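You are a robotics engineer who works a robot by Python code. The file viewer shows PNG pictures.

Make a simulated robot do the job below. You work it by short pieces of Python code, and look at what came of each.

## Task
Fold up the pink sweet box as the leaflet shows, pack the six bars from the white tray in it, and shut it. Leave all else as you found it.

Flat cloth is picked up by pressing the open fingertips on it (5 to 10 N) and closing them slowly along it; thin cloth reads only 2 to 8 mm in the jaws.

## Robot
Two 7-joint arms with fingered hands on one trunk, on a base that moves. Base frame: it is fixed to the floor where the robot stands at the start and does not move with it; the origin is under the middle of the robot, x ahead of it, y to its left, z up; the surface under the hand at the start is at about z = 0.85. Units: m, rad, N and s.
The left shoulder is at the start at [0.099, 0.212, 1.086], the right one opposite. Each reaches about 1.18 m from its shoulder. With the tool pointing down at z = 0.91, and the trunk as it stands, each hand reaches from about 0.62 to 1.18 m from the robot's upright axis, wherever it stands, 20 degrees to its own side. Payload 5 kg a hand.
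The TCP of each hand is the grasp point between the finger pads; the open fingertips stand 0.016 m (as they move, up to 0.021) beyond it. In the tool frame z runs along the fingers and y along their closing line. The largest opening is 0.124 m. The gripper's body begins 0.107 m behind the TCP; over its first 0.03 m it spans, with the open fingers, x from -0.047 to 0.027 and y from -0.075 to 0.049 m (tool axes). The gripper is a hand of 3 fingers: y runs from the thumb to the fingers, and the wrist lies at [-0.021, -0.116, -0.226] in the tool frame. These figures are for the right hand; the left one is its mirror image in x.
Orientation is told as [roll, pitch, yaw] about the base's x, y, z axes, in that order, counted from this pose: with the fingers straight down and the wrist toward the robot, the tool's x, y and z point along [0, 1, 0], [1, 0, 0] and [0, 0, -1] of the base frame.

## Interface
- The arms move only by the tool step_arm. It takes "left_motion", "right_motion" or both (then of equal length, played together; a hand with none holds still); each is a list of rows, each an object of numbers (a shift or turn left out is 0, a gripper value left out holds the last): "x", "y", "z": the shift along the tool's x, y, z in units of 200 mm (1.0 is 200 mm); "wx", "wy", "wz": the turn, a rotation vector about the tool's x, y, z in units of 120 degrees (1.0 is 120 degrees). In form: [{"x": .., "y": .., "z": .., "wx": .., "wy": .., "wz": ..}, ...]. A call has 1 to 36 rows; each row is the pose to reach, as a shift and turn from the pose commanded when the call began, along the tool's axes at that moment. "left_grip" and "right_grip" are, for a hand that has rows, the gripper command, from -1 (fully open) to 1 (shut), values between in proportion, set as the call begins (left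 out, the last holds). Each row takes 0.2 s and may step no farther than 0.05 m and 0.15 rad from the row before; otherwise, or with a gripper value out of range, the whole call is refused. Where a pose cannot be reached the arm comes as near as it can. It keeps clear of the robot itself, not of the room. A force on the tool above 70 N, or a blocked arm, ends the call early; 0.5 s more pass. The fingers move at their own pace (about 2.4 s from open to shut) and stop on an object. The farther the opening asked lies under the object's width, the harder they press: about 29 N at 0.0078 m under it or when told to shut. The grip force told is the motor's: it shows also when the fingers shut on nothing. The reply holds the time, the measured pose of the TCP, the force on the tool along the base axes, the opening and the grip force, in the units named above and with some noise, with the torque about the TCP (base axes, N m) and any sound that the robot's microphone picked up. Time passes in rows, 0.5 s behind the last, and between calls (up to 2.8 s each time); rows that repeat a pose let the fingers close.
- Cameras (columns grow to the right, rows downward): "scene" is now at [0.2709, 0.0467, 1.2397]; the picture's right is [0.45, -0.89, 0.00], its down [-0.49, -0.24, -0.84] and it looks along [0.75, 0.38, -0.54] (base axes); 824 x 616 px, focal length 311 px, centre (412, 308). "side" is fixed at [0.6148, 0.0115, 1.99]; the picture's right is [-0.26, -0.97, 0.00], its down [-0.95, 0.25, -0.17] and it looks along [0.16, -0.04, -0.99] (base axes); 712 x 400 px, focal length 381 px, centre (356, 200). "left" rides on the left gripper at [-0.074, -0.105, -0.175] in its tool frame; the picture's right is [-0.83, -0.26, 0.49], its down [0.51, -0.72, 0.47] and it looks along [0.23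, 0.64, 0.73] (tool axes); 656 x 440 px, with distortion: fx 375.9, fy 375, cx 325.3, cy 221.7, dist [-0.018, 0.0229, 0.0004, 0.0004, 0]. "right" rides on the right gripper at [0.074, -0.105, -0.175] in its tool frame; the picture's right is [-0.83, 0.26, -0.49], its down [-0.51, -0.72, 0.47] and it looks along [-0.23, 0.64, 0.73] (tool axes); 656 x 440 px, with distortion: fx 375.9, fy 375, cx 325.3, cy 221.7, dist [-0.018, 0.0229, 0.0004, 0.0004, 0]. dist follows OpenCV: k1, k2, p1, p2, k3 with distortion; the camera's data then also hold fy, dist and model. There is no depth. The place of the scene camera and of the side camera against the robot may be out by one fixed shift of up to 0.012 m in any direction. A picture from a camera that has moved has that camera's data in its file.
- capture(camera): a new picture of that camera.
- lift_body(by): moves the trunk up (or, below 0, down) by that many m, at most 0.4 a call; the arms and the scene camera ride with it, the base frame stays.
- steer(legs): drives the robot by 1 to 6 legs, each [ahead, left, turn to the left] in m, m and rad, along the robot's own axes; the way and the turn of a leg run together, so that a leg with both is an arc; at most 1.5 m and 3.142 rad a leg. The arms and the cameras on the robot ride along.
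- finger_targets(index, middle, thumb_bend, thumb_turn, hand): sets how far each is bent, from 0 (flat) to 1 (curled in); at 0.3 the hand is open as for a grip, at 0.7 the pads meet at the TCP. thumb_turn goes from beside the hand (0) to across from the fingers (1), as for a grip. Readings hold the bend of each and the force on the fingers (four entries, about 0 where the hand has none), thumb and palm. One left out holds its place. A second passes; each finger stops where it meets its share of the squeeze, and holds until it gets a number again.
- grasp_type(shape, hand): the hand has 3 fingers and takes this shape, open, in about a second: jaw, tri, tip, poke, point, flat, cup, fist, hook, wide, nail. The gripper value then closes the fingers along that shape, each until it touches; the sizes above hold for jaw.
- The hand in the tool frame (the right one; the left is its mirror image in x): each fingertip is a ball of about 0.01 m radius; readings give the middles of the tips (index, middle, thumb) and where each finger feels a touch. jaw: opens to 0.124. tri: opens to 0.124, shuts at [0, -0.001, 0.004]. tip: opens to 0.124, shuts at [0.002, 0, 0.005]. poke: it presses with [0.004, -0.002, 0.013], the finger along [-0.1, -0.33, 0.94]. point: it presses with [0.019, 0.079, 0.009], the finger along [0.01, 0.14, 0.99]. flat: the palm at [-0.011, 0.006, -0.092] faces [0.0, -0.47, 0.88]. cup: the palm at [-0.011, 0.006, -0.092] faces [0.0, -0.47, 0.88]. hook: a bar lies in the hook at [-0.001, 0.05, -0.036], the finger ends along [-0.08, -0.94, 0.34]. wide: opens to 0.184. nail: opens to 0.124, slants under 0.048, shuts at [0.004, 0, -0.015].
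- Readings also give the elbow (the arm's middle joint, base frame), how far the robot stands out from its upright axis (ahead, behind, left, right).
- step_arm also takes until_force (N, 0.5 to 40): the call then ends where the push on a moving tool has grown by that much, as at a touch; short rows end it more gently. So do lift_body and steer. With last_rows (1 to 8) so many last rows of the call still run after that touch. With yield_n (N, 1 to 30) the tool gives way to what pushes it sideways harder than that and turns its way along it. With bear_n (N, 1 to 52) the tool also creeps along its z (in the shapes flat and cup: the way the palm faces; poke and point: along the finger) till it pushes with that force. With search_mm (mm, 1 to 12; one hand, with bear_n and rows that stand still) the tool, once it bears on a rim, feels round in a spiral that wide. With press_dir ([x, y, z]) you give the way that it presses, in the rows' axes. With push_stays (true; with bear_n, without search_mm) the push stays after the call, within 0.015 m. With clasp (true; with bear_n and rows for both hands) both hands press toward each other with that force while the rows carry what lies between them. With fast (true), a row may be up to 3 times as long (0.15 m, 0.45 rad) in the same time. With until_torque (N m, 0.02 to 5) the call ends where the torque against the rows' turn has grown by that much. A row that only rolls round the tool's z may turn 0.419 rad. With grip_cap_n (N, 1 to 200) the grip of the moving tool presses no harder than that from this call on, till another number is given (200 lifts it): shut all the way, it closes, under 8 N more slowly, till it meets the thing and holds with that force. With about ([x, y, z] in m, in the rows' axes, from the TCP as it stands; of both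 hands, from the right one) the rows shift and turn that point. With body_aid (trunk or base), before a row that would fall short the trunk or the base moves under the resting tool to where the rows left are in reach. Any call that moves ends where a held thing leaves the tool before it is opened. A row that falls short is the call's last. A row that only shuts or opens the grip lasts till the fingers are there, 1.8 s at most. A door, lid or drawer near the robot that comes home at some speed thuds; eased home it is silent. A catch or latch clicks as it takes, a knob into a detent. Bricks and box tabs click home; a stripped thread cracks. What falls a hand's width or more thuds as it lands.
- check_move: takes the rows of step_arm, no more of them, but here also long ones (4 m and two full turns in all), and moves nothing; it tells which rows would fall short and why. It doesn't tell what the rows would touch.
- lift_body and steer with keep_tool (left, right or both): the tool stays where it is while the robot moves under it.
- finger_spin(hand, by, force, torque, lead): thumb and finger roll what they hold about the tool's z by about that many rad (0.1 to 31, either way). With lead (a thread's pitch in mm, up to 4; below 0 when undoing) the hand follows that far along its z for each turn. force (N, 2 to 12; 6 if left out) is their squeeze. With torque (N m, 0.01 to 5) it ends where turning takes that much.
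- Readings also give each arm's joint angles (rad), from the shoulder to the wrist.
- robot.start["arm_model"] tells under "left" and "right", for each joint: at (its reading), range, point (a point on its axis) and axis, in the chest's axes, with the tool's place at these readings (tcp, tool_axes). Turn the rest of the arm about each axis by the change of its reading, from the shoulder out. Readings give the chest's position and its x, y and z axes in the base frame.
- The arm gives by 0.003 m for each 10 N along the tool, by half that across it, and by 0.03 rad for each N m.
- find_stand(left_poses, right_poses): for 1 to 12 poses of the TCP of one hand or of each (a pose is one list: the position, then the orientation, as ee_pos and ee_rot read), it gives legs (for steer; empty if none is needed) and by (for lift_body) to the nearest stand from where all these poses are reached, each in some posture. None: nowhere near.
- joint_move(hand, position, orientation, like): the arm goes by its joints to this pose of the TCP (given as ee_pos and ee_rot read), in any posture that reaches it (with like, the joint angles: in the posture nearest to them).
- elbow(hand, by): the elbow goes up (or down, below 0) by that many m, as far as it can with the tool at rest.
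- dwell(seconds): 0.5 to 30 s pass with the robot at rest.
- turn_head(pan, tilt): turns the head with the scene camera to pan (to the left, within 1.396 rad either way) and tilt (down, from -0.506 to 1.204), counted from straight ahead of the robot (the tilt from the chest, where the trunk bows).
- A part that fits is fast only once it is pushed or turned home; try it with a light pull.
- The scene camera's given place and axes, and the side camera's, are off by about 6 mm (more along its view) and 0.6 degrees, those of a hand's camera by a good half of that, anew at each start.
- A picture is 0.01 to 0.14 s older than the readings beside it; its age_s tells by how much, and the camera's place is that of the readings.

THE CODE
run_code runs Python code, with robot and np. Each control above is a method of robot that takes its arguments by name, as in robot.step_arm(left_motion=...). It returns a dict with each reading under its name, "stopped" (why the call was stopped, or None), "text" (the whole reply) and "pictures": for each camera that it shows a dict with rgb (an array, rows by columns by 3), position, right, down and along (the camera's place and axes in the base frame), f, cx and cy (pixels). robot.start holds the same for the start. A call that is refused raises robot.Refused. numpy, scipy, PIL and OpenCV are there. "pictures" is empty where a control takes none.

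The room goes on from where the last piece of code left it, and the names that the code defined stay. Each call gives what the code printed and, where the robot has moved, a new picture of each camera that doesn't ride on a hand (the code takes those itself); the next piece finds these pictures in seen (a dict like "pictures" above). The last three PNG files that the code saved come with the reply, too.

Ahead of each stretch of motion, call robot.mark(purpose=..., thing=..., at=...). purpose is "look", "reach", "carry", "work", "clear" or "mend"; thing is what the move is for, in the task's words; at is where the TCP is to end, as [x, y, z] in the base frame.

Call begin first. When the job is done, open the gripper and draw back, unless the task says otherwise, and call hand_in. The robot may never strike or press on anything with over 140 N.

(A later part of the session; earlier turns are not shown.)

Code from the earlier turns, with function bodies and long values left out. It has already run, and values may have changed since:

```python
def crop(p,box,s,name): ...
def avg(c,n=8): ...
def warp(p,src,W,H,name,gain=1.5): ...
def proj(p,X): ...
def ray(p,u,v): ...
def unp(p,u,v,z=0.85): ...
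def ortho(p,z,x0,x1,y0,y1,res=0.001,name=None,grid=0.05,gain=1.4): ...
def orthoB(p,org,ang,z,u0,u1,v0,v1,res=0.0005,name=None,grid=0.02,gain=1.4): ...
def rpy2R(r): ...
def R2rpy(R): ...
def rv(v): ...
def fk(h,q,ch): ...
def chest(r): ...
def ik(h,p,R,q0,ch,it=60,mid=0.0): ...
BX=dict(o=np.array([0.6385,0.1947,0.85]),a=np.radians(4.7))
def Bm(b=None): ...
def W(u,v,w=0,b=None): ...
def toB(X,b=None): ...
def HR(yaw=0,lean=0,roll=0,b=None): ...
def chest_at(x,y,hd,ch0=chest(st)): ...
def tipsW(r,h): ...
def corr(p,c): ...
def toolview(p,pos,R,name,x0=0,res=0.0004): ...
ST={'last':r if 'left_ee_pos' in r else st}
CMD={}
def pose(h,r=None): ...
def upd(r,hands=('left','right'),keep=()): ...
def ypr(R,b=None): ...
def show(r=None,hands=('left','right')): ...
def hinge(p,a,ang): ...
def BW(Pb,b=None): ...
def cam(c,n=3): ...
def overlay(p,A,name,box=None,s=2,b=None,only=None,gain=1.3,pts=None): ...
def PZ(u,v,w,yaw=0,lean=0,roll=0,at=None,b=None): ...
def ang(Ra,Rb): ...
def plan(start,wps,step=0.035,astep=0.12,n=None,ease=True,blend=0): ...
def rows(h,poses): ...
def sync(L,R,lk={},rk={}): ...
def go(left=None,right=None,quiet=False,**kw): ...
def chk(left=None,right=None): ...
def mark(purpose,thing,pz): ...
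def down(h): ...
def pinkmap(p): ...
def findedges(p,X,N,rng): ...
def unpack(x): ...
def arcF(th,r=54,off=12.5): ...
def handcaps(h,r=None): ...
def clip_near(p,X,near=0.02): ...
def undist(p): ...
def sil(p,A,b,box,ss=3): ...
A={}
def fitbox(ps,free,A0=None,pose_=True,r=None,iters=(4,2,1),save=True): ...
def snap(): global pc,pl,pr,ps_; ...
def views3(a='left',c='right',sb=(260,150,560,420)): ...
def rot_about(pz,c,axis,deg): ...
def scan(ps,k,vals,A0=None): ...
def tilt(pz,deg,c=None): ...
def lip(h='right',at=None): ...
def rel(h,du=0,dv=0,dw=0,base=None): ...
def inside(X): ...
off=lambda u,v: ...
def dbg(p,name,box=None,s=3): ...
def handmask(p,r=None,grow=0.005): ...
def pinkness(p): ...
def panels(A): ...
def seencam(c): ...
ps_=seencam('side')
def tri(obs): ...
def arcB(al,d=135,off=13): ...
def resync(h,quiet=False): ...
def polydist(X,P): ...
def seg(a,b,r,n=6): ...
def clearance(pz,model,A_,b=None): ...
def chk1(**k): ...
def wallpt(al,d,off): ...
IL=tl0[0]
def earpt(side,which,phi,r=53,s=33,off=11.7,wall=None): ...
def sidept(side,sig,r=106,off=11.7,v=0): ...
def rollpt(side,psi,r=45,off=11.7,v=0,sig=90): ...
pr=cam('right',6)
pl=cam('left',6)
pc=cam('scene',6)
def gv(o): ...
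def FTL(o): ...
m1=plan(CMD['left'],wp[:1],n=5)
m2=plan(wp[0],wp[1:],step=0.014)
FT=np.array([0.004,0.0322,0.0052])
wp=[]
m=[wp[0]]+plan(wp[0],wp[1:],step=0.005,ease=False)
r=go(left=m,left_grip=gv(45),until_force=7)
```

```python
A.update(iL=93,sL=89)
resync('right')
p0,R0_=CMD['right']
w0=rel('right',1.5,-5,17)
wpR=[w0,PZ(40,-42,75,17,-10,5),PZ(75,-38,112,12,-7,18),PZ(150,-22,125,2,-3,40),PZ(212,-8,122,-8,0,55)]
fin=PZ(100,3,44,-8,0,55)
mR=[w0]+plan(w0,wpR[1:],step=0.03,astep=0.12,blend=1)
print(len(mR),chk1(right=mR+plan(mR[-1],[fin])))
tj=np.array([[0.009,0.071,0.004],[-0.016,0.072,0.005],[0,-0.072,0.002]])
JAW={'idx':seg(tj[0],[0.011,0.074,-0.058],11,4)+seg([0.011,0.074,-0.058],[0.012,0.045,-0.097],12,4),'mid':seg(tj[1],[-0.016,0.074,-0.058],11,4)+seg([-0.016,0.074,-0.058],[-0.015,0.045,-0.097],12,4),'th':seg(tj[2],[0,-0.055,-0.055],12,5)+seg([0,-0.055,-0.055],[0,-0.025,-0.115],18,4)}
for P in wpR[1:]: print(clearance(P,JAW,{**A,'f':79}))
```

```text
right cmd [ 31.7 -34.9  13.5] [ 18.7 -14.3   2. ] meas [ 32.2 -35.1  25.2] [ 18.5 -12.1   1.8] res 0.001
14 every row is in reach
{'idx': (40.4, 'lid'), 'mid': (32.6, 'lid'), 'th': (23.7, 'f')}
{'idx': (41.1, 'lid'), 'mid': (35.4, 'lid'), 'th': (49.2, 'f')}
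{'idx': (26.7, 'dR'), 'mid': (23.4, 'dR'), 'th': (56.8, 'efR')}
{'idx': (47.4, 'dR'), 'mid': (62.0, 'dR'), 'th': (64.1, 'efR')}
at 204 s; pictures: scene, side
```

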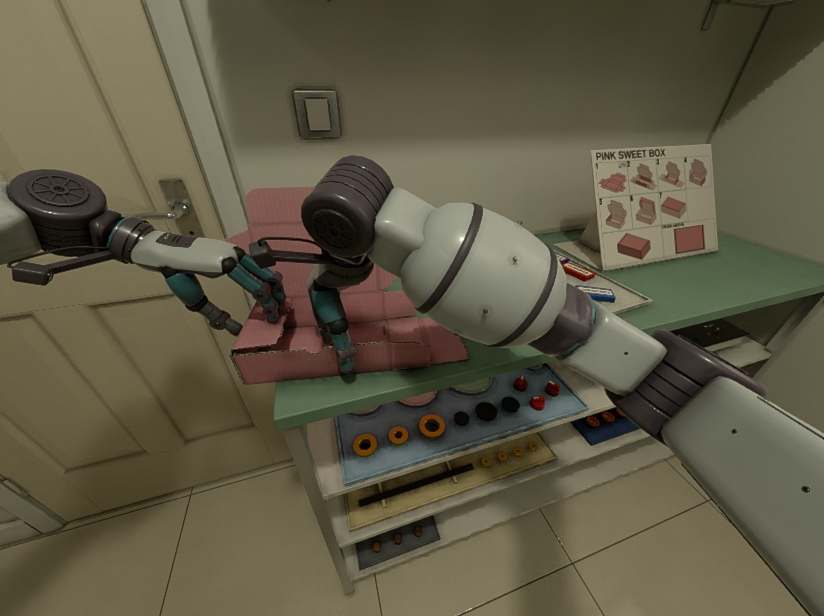

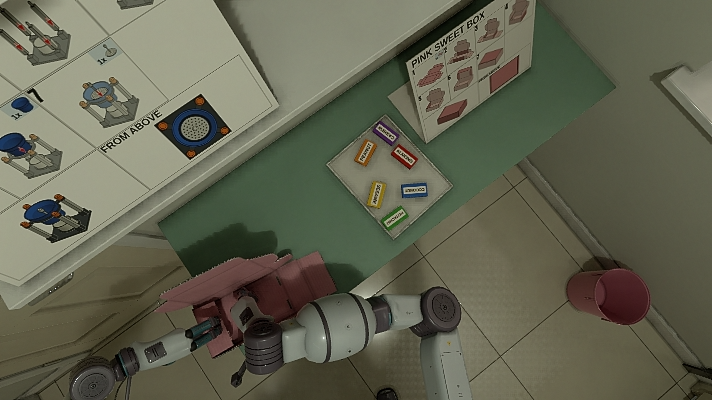

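```python
mark('reach','front and back walls of the pink box',mR[-1])
r=go(right=mR,right_grip=-1,quiet=True)
r=upd(robot.grasp_type(shape='wide',hand='right'),hands=()); show(); print(r['right_fingertips'])
V=snap(); A.update(f=79)
fitbox([pl,pc,ps_,pr],['f','b','sL','ebR'])
overlay(pr,A,'a.png',s=2); overlay(pc,A,'b.png',box=(160,180,560,420),s=3)
```

```text
t 208.3 stopped: None
left B [-98.   -1.7  72.1] ylr [-89.4  19.5  -0.2] F(B) [0.2 0.9 1.3] open 0.0449 grip 0.1 jaw q [-0.64  1.93  1.23  1.81  2.55 -0.94 -1.2 ]
    tipsB [[-66.8, -10.1, 78.6], [-66.8, 13.3, 78.7], [-127.7, -2.1, 58.0]] ff [0.0, 1.6, 0.0, 0.0, 0.1, 0.0]
right B [211.1  -8.7 123. ] ylr [-7.9 -0.1 54.7] F(B) [-0.8 -0.2 -0.2] open 0.1824 grip 0.0 wide q [ 1.34  0.73 -0.45  2.15  1.1  -1.14  1.27]
    tipsB [[235.1, 89.5, 140.9], [246.0, 85.4, 118.3], [211.3, -112.0, 133.9]] ff [0.1, 0.1, 0.1, 0.0, 0.1, 0.1]
  > left_touch: [-, [0.0151, 0.0298, 0.0162], -]
[[0.0088, 0.1006, -0.0188], [-0.0163, 0.098, -0.015], [0.0005, -0.1023, -0.018]]
shift [1.2 1. ] turn 0.21 {'f': 75.0, 'b': 79.8, 'sL': 88.8, 'ebR': -7.4} info [4.45 4.74 3.44 2.92 7.82 1.12 0.76]
at 208 s; pictures: scene, side, a.png, b.png
```

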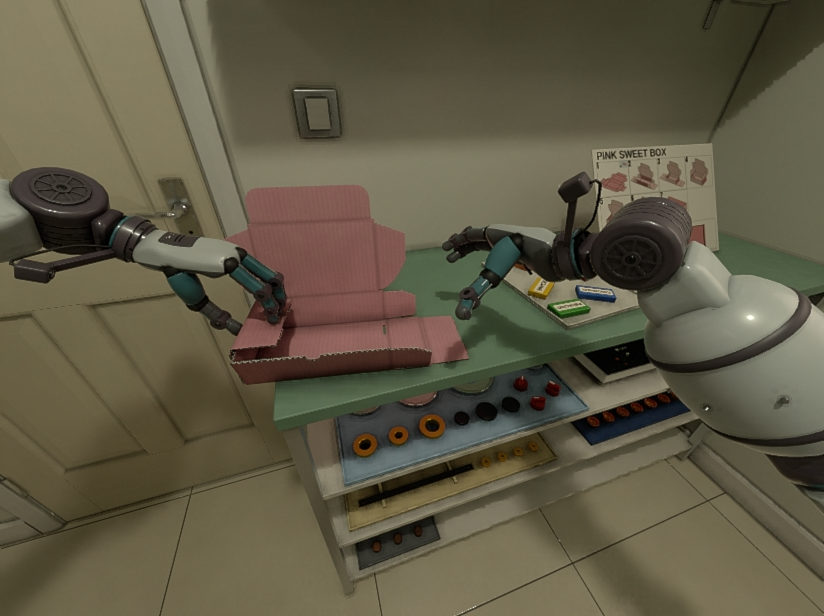

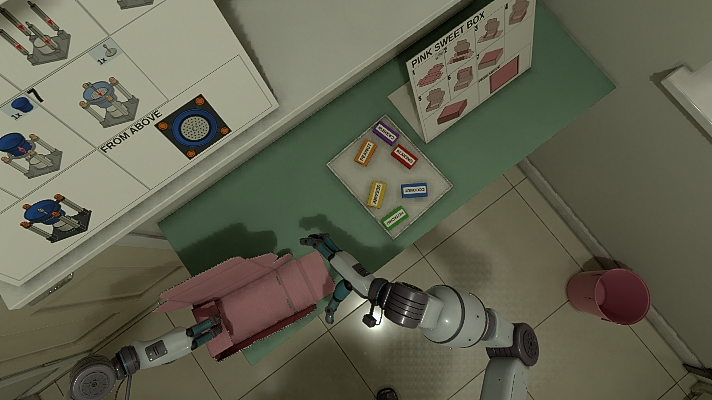

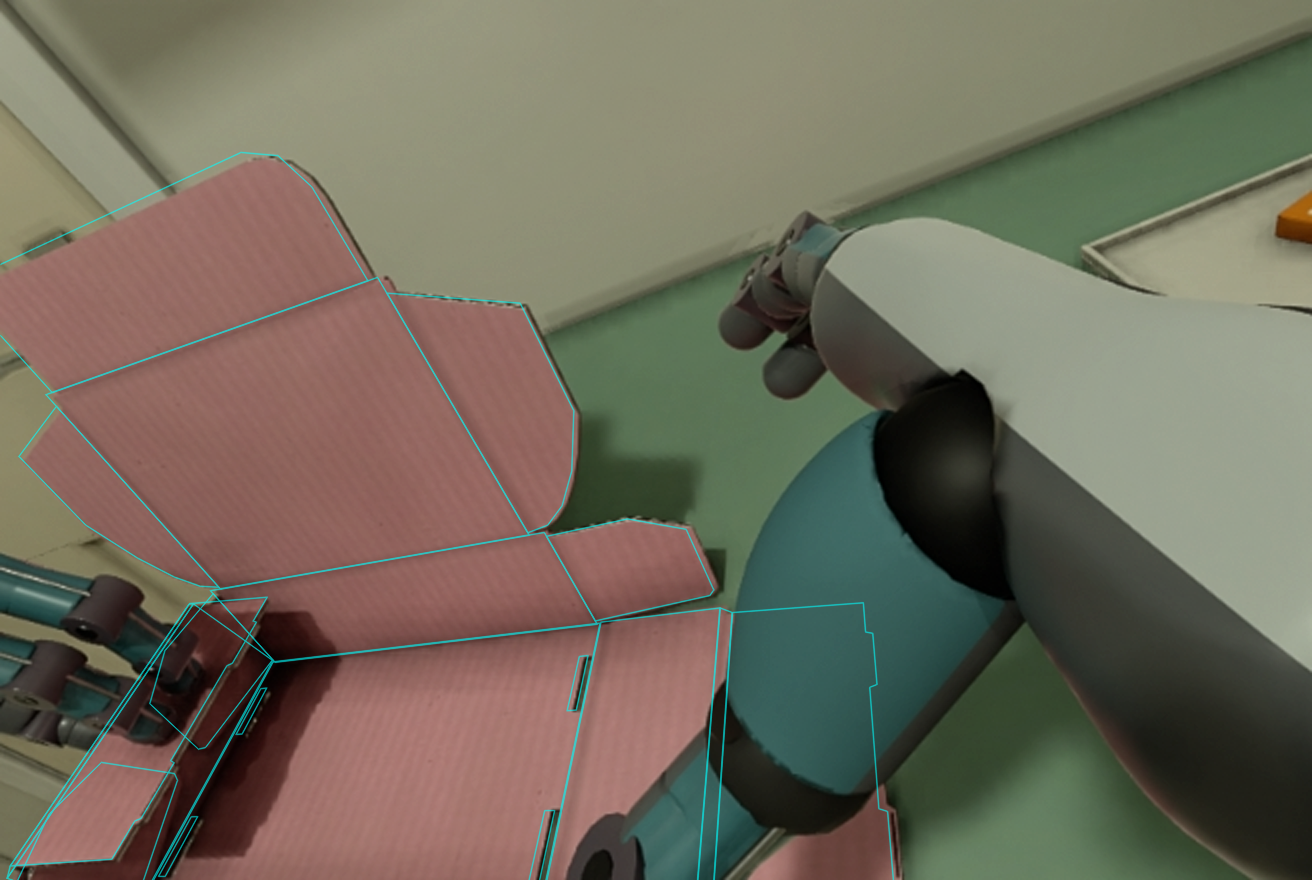

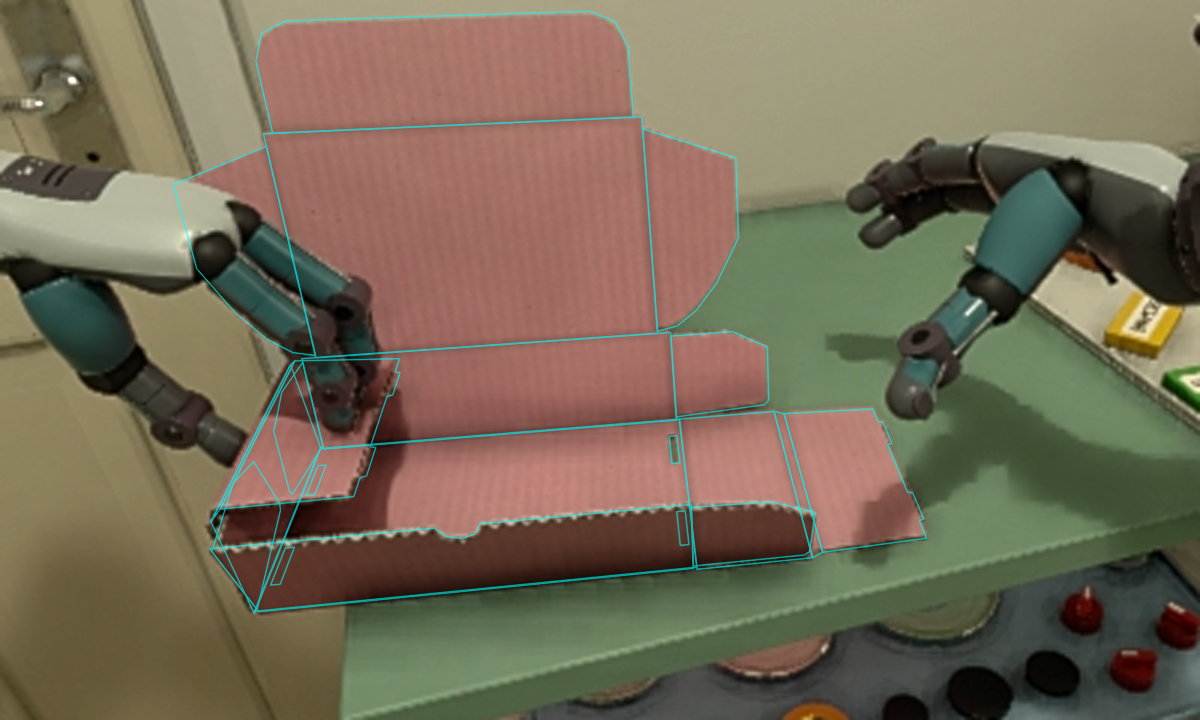

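```python
fin=PZ(100,3,50,-8,0,55)
m=plan(CMD['right'],[PZ(165,2,94,-8,0,55),fin],step=0.02)
mark('reach','front and back walls of the pink box',m[-1])
r=go(right=m)
m=plan(CMD['right'],[PZ(100,0,50,-8,0,55)],n=3,ease=False)
mark('work','front and back walls of the pink box',m[-1])
r=go(right=m,right_grip=1-2*150/184); show(hands=['left']); print(r['right_fingertips'])
V=snap(); A.update(f=87,b=87)
fitbox([pl,pc,ps_,pr],['b','sL','ebR'])
overlay(pr,A,'a.png',s=2); overlay(pc,A,'b.png',box=(160,180,560,420),s=3); overlay(pl,A,'c.png',box=(100,0,656,330),s=2)
```

```text
t 210.7 stopped: None
right B [100.4   2.7  51.1] ylr [-8.2 -0.2 54.7] F(B) [1.5 0.9 1.1] open 0.1837 grip 0.0 wide q [ 1.3   0.55 -0.62  2.13  0.81 -1.12  1.36]
    tipsB [[126.8, 101.8, 68.7], [138.6, 99.7, 47.8], [101.5, -102.7, 63.2]] ff [1.1, 0.0, 0.0, 0.0, 1.1, 0.1]
  > left_touch: [-, [0.0154, 0.0287, 0.0154], [0.0002, -0.0243, 0.0069]]
  > right_touch: [[0.0185, 0.0887, -0.0468], -, [-0.0079, -0.0847, -0.0223]]
  > right joints allow a turn about the tool's z of: [1.92, -0.698]
t 211.8 stopped: None
right B [99.9 -0.5 50.6] ylr [-8.3 -0.3 54.7] F(B) [3.  1.  2.8] open 0.1605 grip 17.9 wide q [ 1.3   0.55 -0.62  2.14  0.81 -1.13  1.37]
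    tipsB [[112.9, 82.1, 61.1], [128.5, 83.2, 41.1], [90.2, -83.7, 55.5]] ff [2.8, 1.2, 0.0, 0.0, 1.9, 0.1]
  > left_touch: [-, [0.0143, 0.0301, 0.0157], [0.0003, -0.0249, 0.0082]]
  > right_touch: [[0.0169, 0.0752, -0.0357], [-0.0158, 0.0777, -0.0094], [-0.0006, -0.0708, -0.0159]]
  > right joints allow a turn about the tool's z of: [1.745, -0.698]
t 211.8 stopped: None
left B [-99.7  -2.6  72.3] ylr [-89.6  19.5  -0.1] F(B) [-1.7 -0.2  1.8] open 0.0429 grip 0.0 jaw q [-0.64  1.93  1.23  1.81  2.55 -0.94 -1.2 ]
    tipsB [[-68.5, -11.1, 78.8], [-66.9, 12.4, 78.9], [-130.2, -3.2, 56.9]] ff [0.1, 1.3, 0.1, 0.0, 1.8, 0.0]
  > left_touch: [-, [0.0143, 0.0301, 0.0157], [0.0003, -0.0249, 0.0082]]
  > right_touch: [[0.0169, 0.0752, -0.0357], [-0.0158, 0.0777, -0.0094], [-0.0006, -0.0708, -0.0159]]
  > right joints allow a turn about the tool's z of: [1.745, -0.698]
[[0.0084, 0.0836, -0.0071], [-0.0167, 0.0871, -0.0081], [0.0022, -0.0837, -0.0045]]
shift [-6.9  1.1] turn 1.28 {'b': 92.3, 'sL': 90.4, 'ebR': 8.1} info [5.02 4.33 2.73 7.4  1.65 0.01]
at 214 s; pictures: scene, side, a.png, b.png, c.png
```

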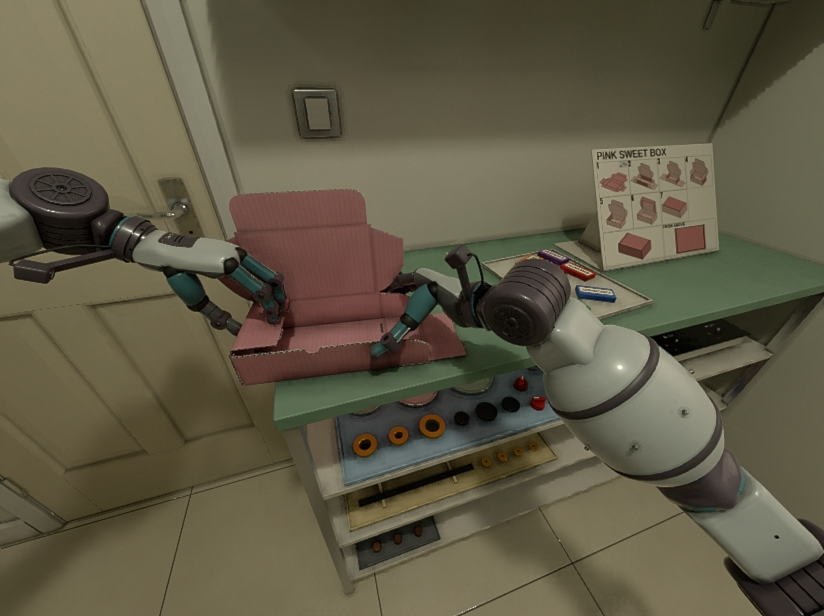

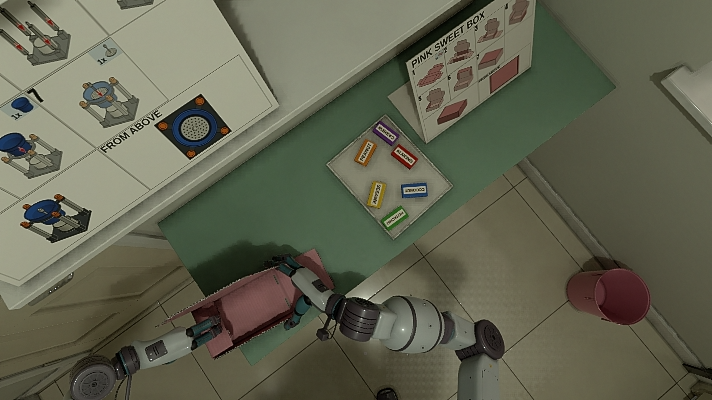

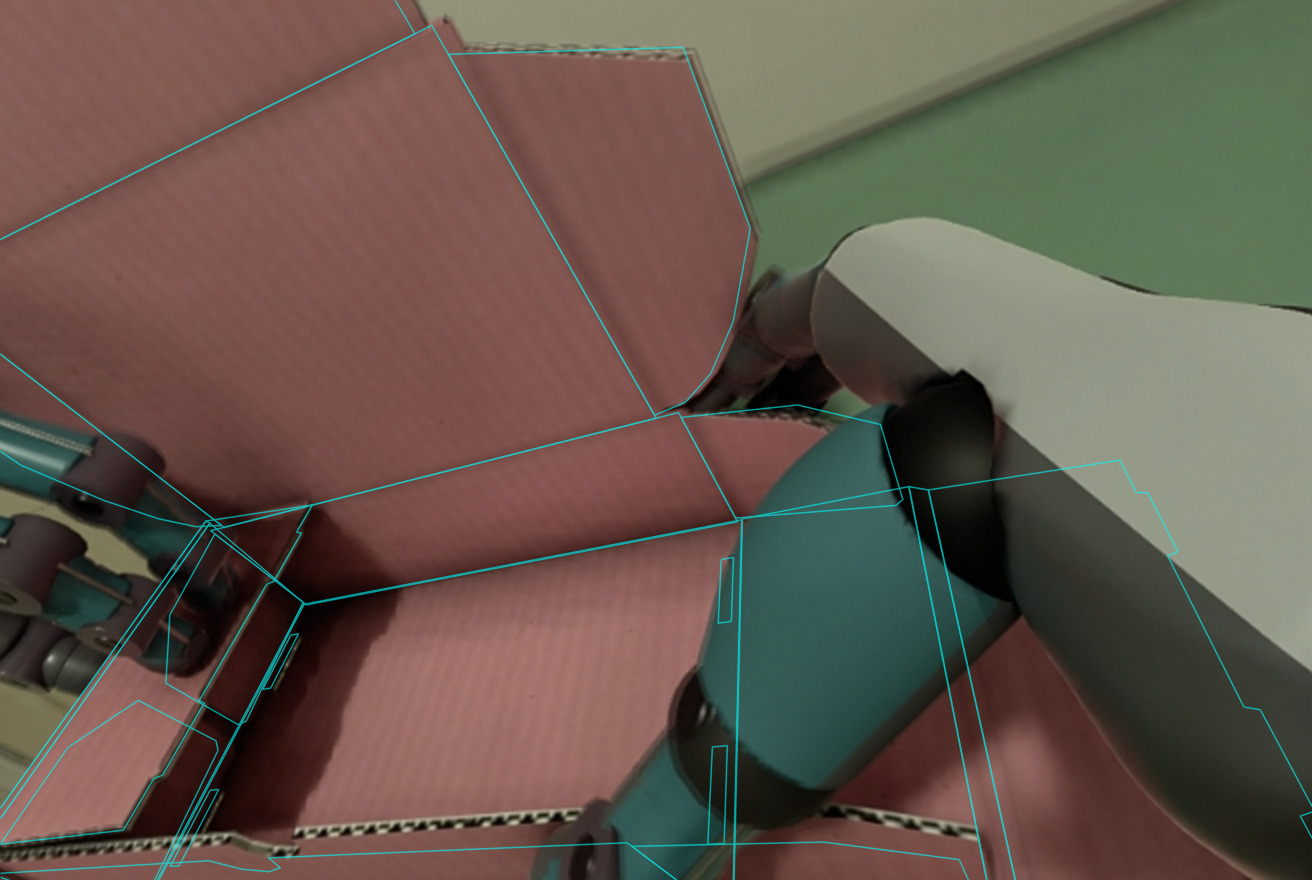

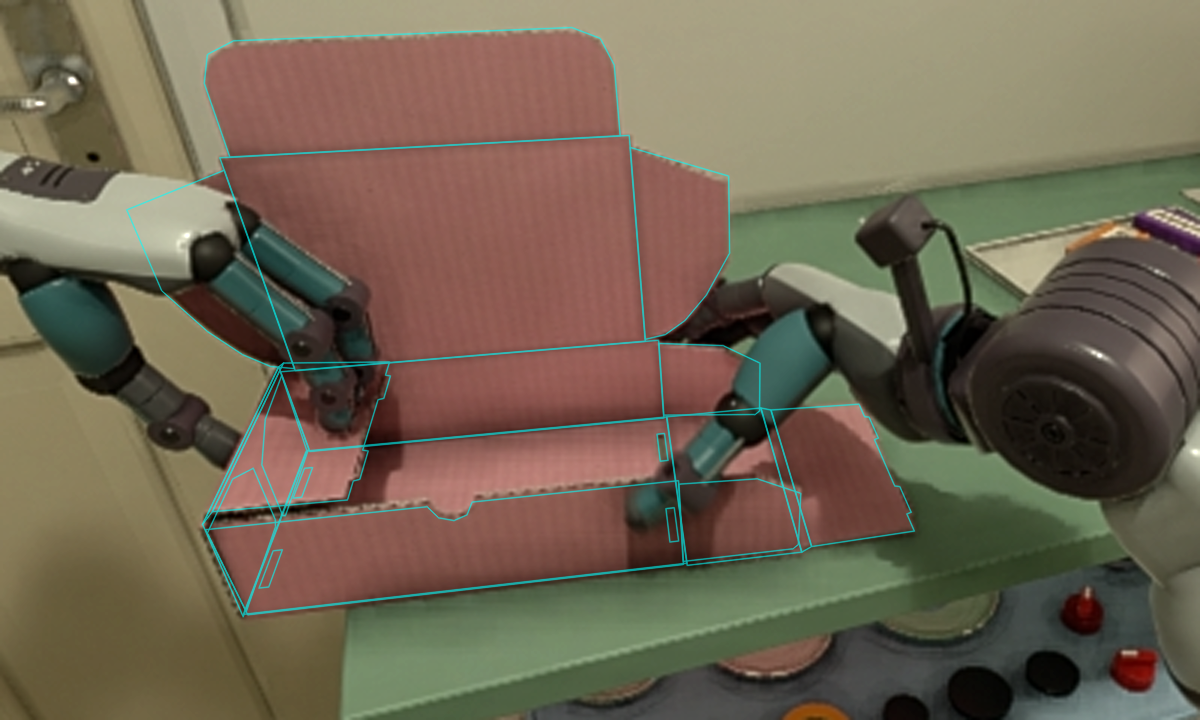

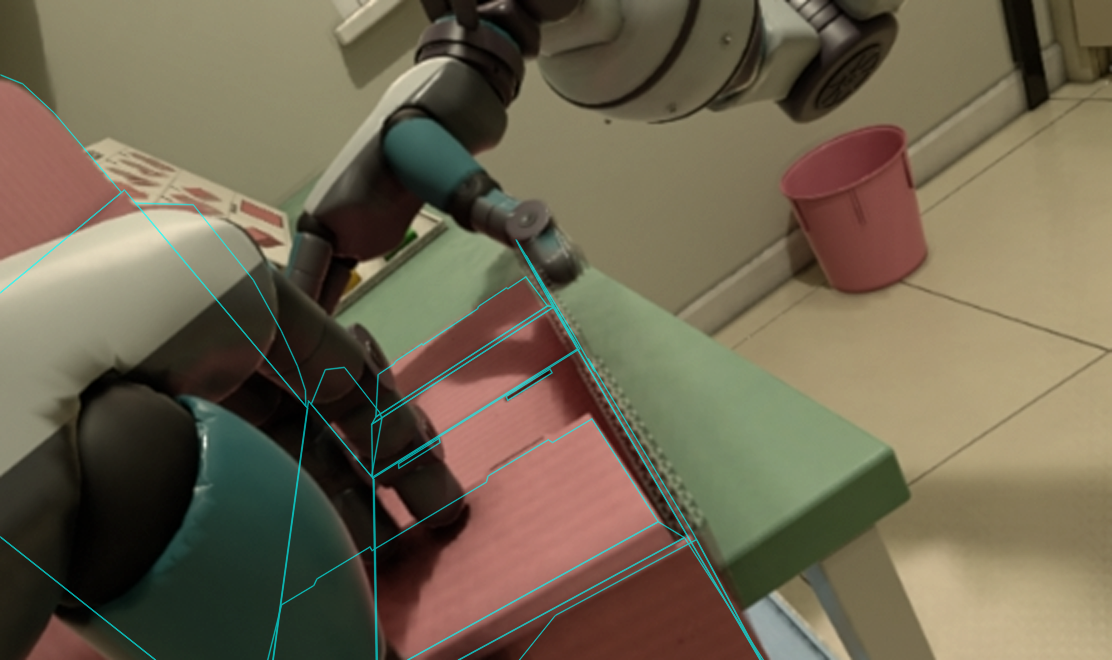

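```python
r=upd(robot.dwell(seconds=0.5),hands=()); show(); print(r['right_fingertips'],r['left_fingertips'])
pl=cam('left',1);pr=cam('right',1);pc=cam('scene',1);ps_=cam('side',1)
A['ebR']=15
fitbox([pl,pc,ps_,pr],['b','sL'])
overlay(pr,A,'a.png',box=(0,220,520,440),s=2); overlay(pl,A,'c.png',box=(200,60,520,330),s=2)
```

```text
t 214.3 stopped: None
left B [-93.3  -1.3  70.5] ylr [-90.9  19.5  -0.1] F(B) [-2.1 -0.6 -1.1] open 0.0445 grip 0.0 jaw q [-0.64  1.93  1.23  1.81  2.55 -0.94 -1.2 ]
    tipsB [[-62.3, -10.5, 77.0], [-61.9, 12.5, 77.3], [-122.9, -1.0, 55.6]] ff [0.0, 1.3, 0.0, 0.0, 2.7, 0.0]
right B [107.5  -3.5  49.6] ylr [-9.6 -0.1 54.8] F(B) [ 2.5 -0.1  0.1] open 0.1509 grip 0.1 wide q [ 1.29  0.55 -0.62  2.14  0.8  -1.12  1.37]
    tipsB [[120.9, 80.8, 59.8], [133.5, 79.2, 38.4], [97.6, -89.0, 52.1]] ff [2.4, 0.0, 0.1, 0.0, 0.0, 0.0]
  > left_touch: [-, [0.0157, 0.0292, 0.015], [0.0007, -0.024, 0.0073]]
  > right_touch: [[0.0184, 0.0713, -0.0351], -, -]
[[0.0089, 0.0854, -0.0052], [-0.0159, 0.0859, -0.0032], [-0.0006, -0.0859, -0.0051]] [[-0.0087, 0.0315, 0.0043], [0.0143, 0.0317, 0.004], [-0.0001, -0.0329, 0.0042]]
shift [1.1 0.1] turn 0.29 {'b': 92.2, 'sL': 91.5} info [4.9  4.32 2.56 7.35 1.6 ]
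at 214 s; pictures: scene, side, a.png, c.png
```

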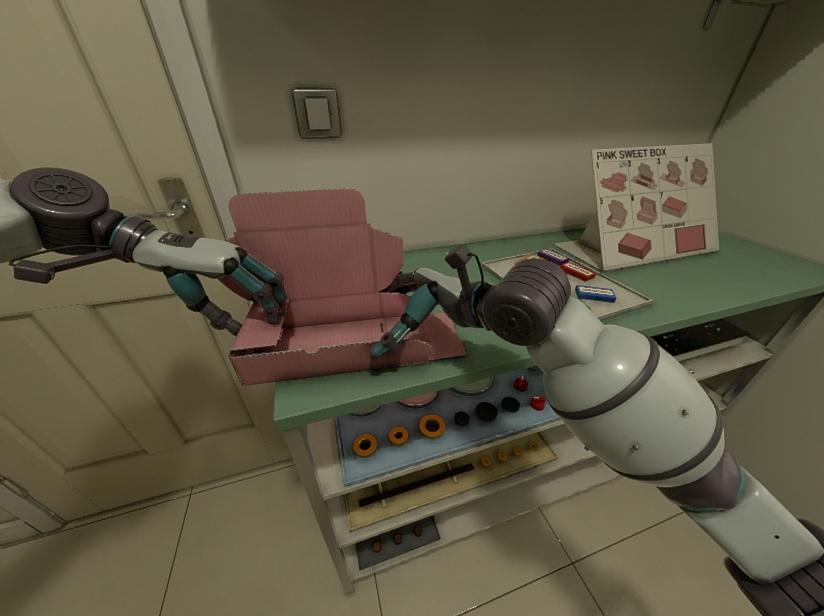

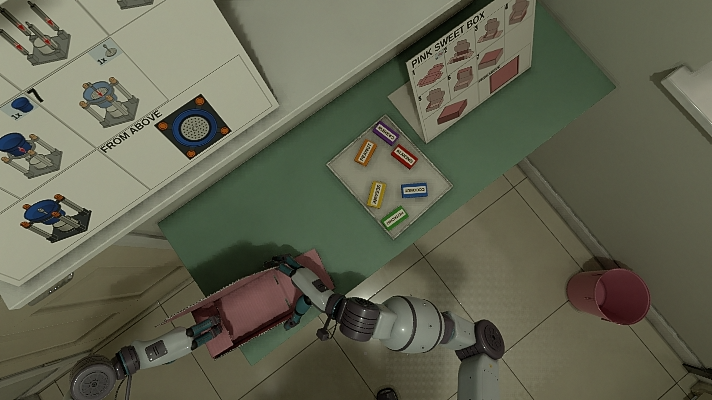

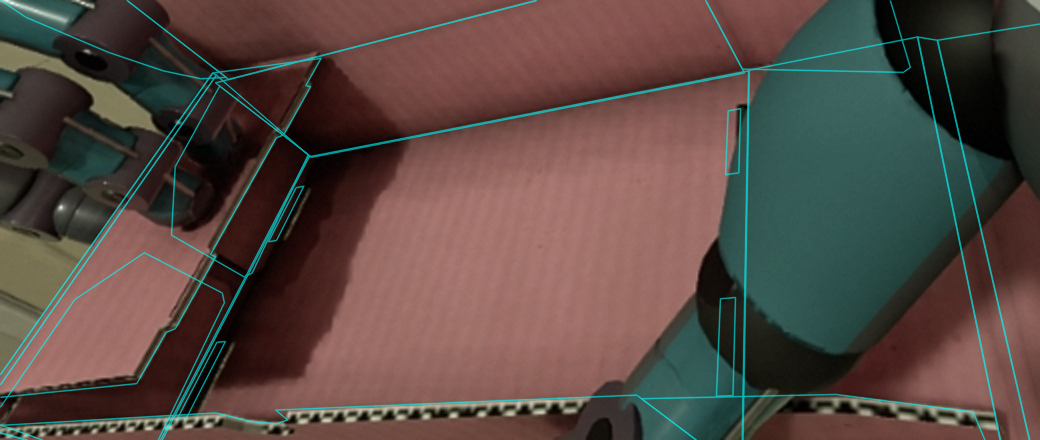

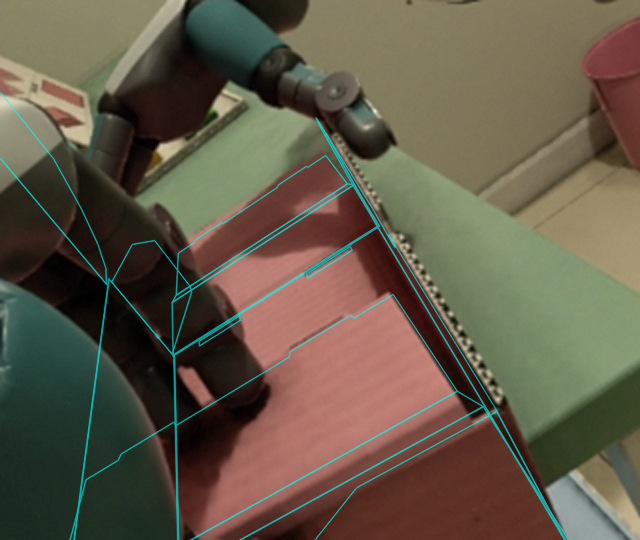

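```python
BX['o']=BX['o']+Bm()[:,0]*0.0018
FT=np.array([0.003,0.0316,0.0042]); y=ypr(CMD['left'][1]); print(y,toB(CMD['left'][0]+CMD['left'][1]@FT).round(1),toB(tipsW(ST['last'],'left')).round(1))
resync('left'); c0=toB(pose('left')[0]+pose('left')[1]@FT); print(c0)
wl=[PZ(c0[0]+du,c0[1],c0[2]+dw,-90,l,at=FT) for du,dw,l in ((-3.3,0.3,19.5),(-3.5,-9,18),(-5.6,-19,16))]
mL=[wl[0]]*3+plan(wl[0],wl[1:],step=0.004,ease=False)
mR=[rel('right',2.5,1,0)]*len(mL)
mark('work','left inner wall of the pink box',mL[-1])
r=go(left=mL,right=mR,right_grip=1-2*146.5/184,until_force=8)
print(r['right_fingertips'])
pl=cam('left',1);pr=cam('right',1);pc=cam('scene',1);ps_=cam('side',1)
A.update(iL=120,sL=89.5,f=88)
fitbox([pl,pc,ps_,pr],['b','sL'])
overlay(pr,A,'a.png',box=(0,220,520,440),s=2); overlay(pl,A,'c.png',box=(200,60,520,330),s=2); overlay(pc,A,'b.png',box=(200,260,440,400),s=4)
```

```text
[-91.317  20.455   0.115] [-64.8   0.5  80.6] [[ -65.3  -10.3   77. ]
 [ -64.7   12.7   77.3]
 [-125.8   -0.5   55.6]]
left cmd [-95.7  -2.9  73.3] [-91.7  19.1   0.3] meas [-96.2  -1.   70.5] [-91.1  19.5  -0.1] res 0.0009
[-64.98    1.389  77.08 ]
t 217.3 stopped: None
left B [-101.8   -0.2   51.3] ylr [-89.8  16.7  -0.2] F(B) [1.2 0.3 2.2] open 0.0432 grip 0.1 jaw q [-0.64  1.93  1.2   1.82  2.5  -0.92 -1.16]
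    tipsB [[-70.4, -8.8, 56.3], [-69.4, 15.6, 55.3], [-132.1, -0.4, 37.8]] ff [0.1, 1.4, 0.0, 0.1, 0.1, 0.0]
right B [106.2  -3.3  49.3] ylr [-9.7 -0.1 54.8] F(B) [ 0.6 -0.4  0.2] open 0.1436 grip 0.5 wide q [ 1.29  0.55 -0.62  2.13  0.81 -1.12  1.36]
    tipsB [[116.3, 77.1, 57.7], [129.5, 74.8, 36.3], [94.5, -83.8, 51.2]] ff [0.7, 0.1, 0.0, 0.1, 0.6, 0.1]
  > left_touch: [-, [0.022, 0.0285, 0.0162], -]
  > right_touch: [[0.0183, 0.0678, -0.0299], -, [0.0013, -0.071, -0.0111]]
  > left joints allow a turn about the tool's z of: [2.443, -3.84]
  > right joints allow a turn about the tool's z of: [1.92, -0.698]
[[0.009, 0.081, -0.002], [-0.0162, 0.0809, -0.0006], [0.0003, -0.0813, -0.0028]]
shift [-3.4  0.1] turn -0.42 {'b': 92.5, 'sL': 90.1} info [4.41 4.   2.49 7.46 1.32]
at 217 s; pictures: scene, side, a.png, c.png, b.png
```

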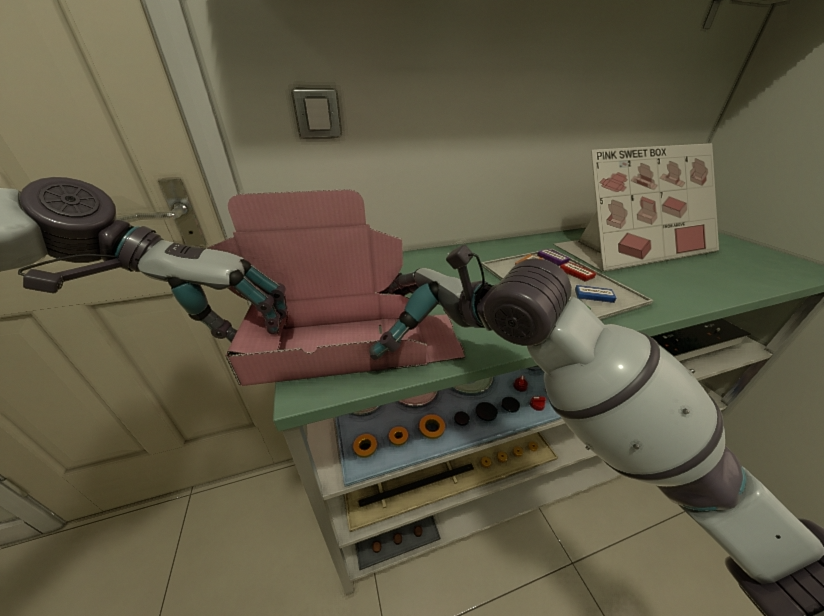

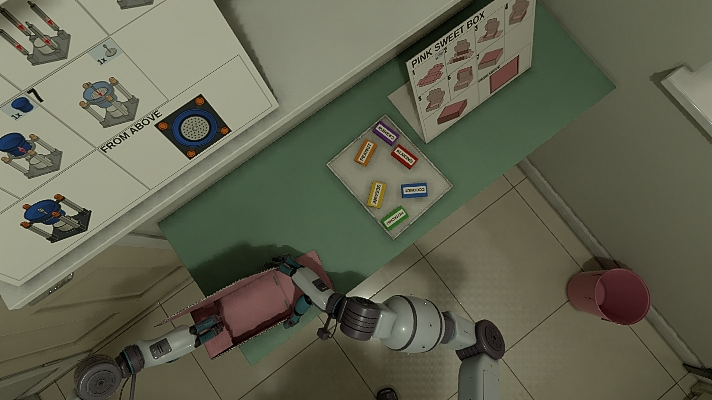

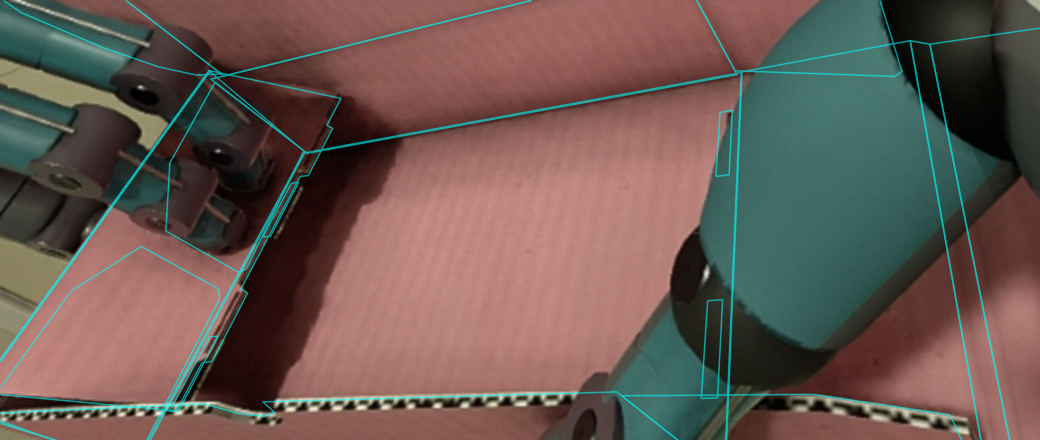

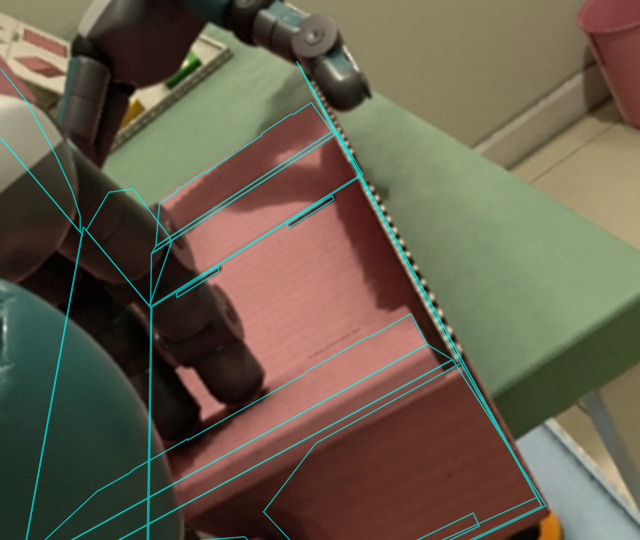

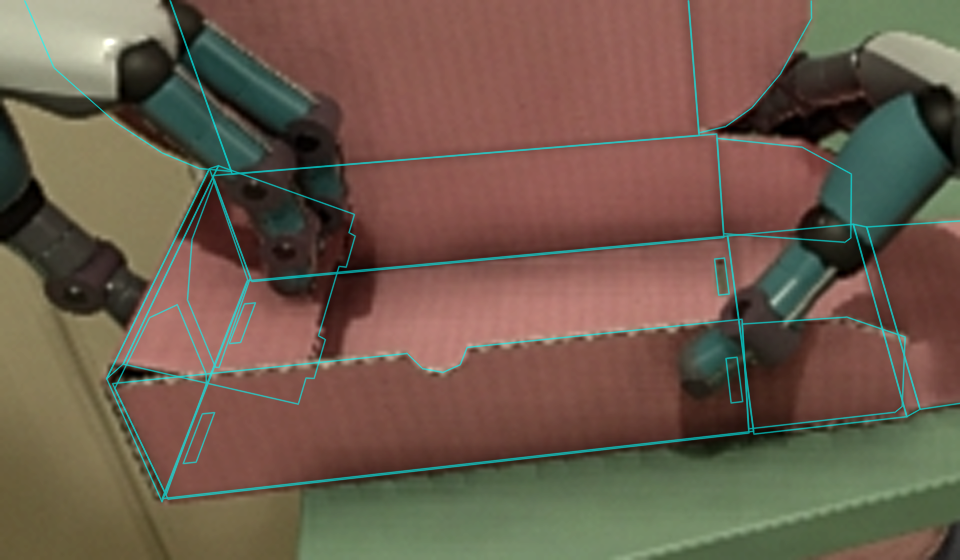

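```python
c=toB(pose('left')[0]); print(c, toB(CMD['left'][0]))
fin=PZ(-112.6,0,33,-90,5)
m=plan(CMD['left'],[fin],n=3,ease=False); m+=[m[-1]]*2
mark('work','left inner wall of the pink box',m[-1])
r=go(left=m,left_grip=1,grip_cap_n=14); show(hands=['right'])
print(r['left_fingertips'])
pl=cam('left',1);pr=cam('right',2);pc=cam('scene',2);ps_=cam('side',1)
A.update(iL=178,sL=90,f=88)
fitbox([pl,pc,ps_,pr],['b','sL'])
overlay(pr,None,'a.png',box=(0,220,260,440),s=4,gain=1.8); overlay(pl,A,'c.png',box=(200,60,520,330),s=2); overlay(pc,None,'b.png',box=(200,260,440,400),s=4)
```

```text
[-98.379  -1.095  51.307] [-98.674  -2.482  53.407]
t 218.6 stopped: stopped in row 4 (left hand): the held thing left the tool; the commanded pose is now the measured one
left B [-108.3   -0.2   36.5] ylr [-89.8   8.9  -0.2] F(B) [-0.3  0.4 -0.5] open 0.0339 grip 7.6 jaw q [-0.58  1.97  1.14  1.82  2.37 -0.95 -1.07]
    tipsB [[-83.3, -8.9, 35.3], [-79.9, 15.2, 36.7], [-131.3, -0.1, 29.8]] ff [1.8, 0.1, 0.1, 0.0, 2.5, 0.1]
  > left_touch: [[-0.0095, 0.0181, 0.0078], -, [-0.0002, -0.0146, 0.0045]]
  > right_touch: [-, [-0.0165, 0.0733, -0.002], [0.0009, -0.071, -0.0079]]
  > left joints allow a turn about the tool's z of: [2.443, -3.665]
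  > stopped in row 4 (left hand): the held thing left the tool; the commanded pose is now the measured one
t 218.6 stopped: stopped in row 4 (left hand): the held thing left the tool; the commanded pose is now the measured one
right B [108.7  -3.3  50.2] ylr [-9.3 -0.1 54.7] F(B) [ 0.9 -1.5  1.2] open 0.1444 grip 1.3 wide q [ 1.3   0.55 -0.62  2.13  0.81 -1.12  1.36]
    tipsB [[118.3, 77.3, 58.6], [131.5, 75.0, 37.3], [98.2, -84.6, 52.6]] ff [0.1, 0.5, 0.0, 0.0, 0.7, 0.0]
  > left_touch: [[-0.0095, 0.0181, 0.0078], -, [-0.0002, -0.0146, 0.0045]]
  > right_touch: [-, [-0.0165, 0.0733, -0.002], [0.0009, -0.071, -0.0079]]
  > left joints allow a turn about the tool's z of: [2.443, -3.665]
  > stopped in row 4 (left hand): the held thing left the tool; the commanded pose is now the measured one
[[-0.0088, 0.0245, 0.0051], [0.0153, 0.0282, 0.0041], [0.0002, -0.0237, 0.0031]]
shift [-0.4  0.4] turn -0.42 {'b': 91.7, 'sL': 88.4} info [4.1  3.81 2.59 6.89 1.06]
at 220 s; pictures: scene, side, a.png, c.png, b.png
```

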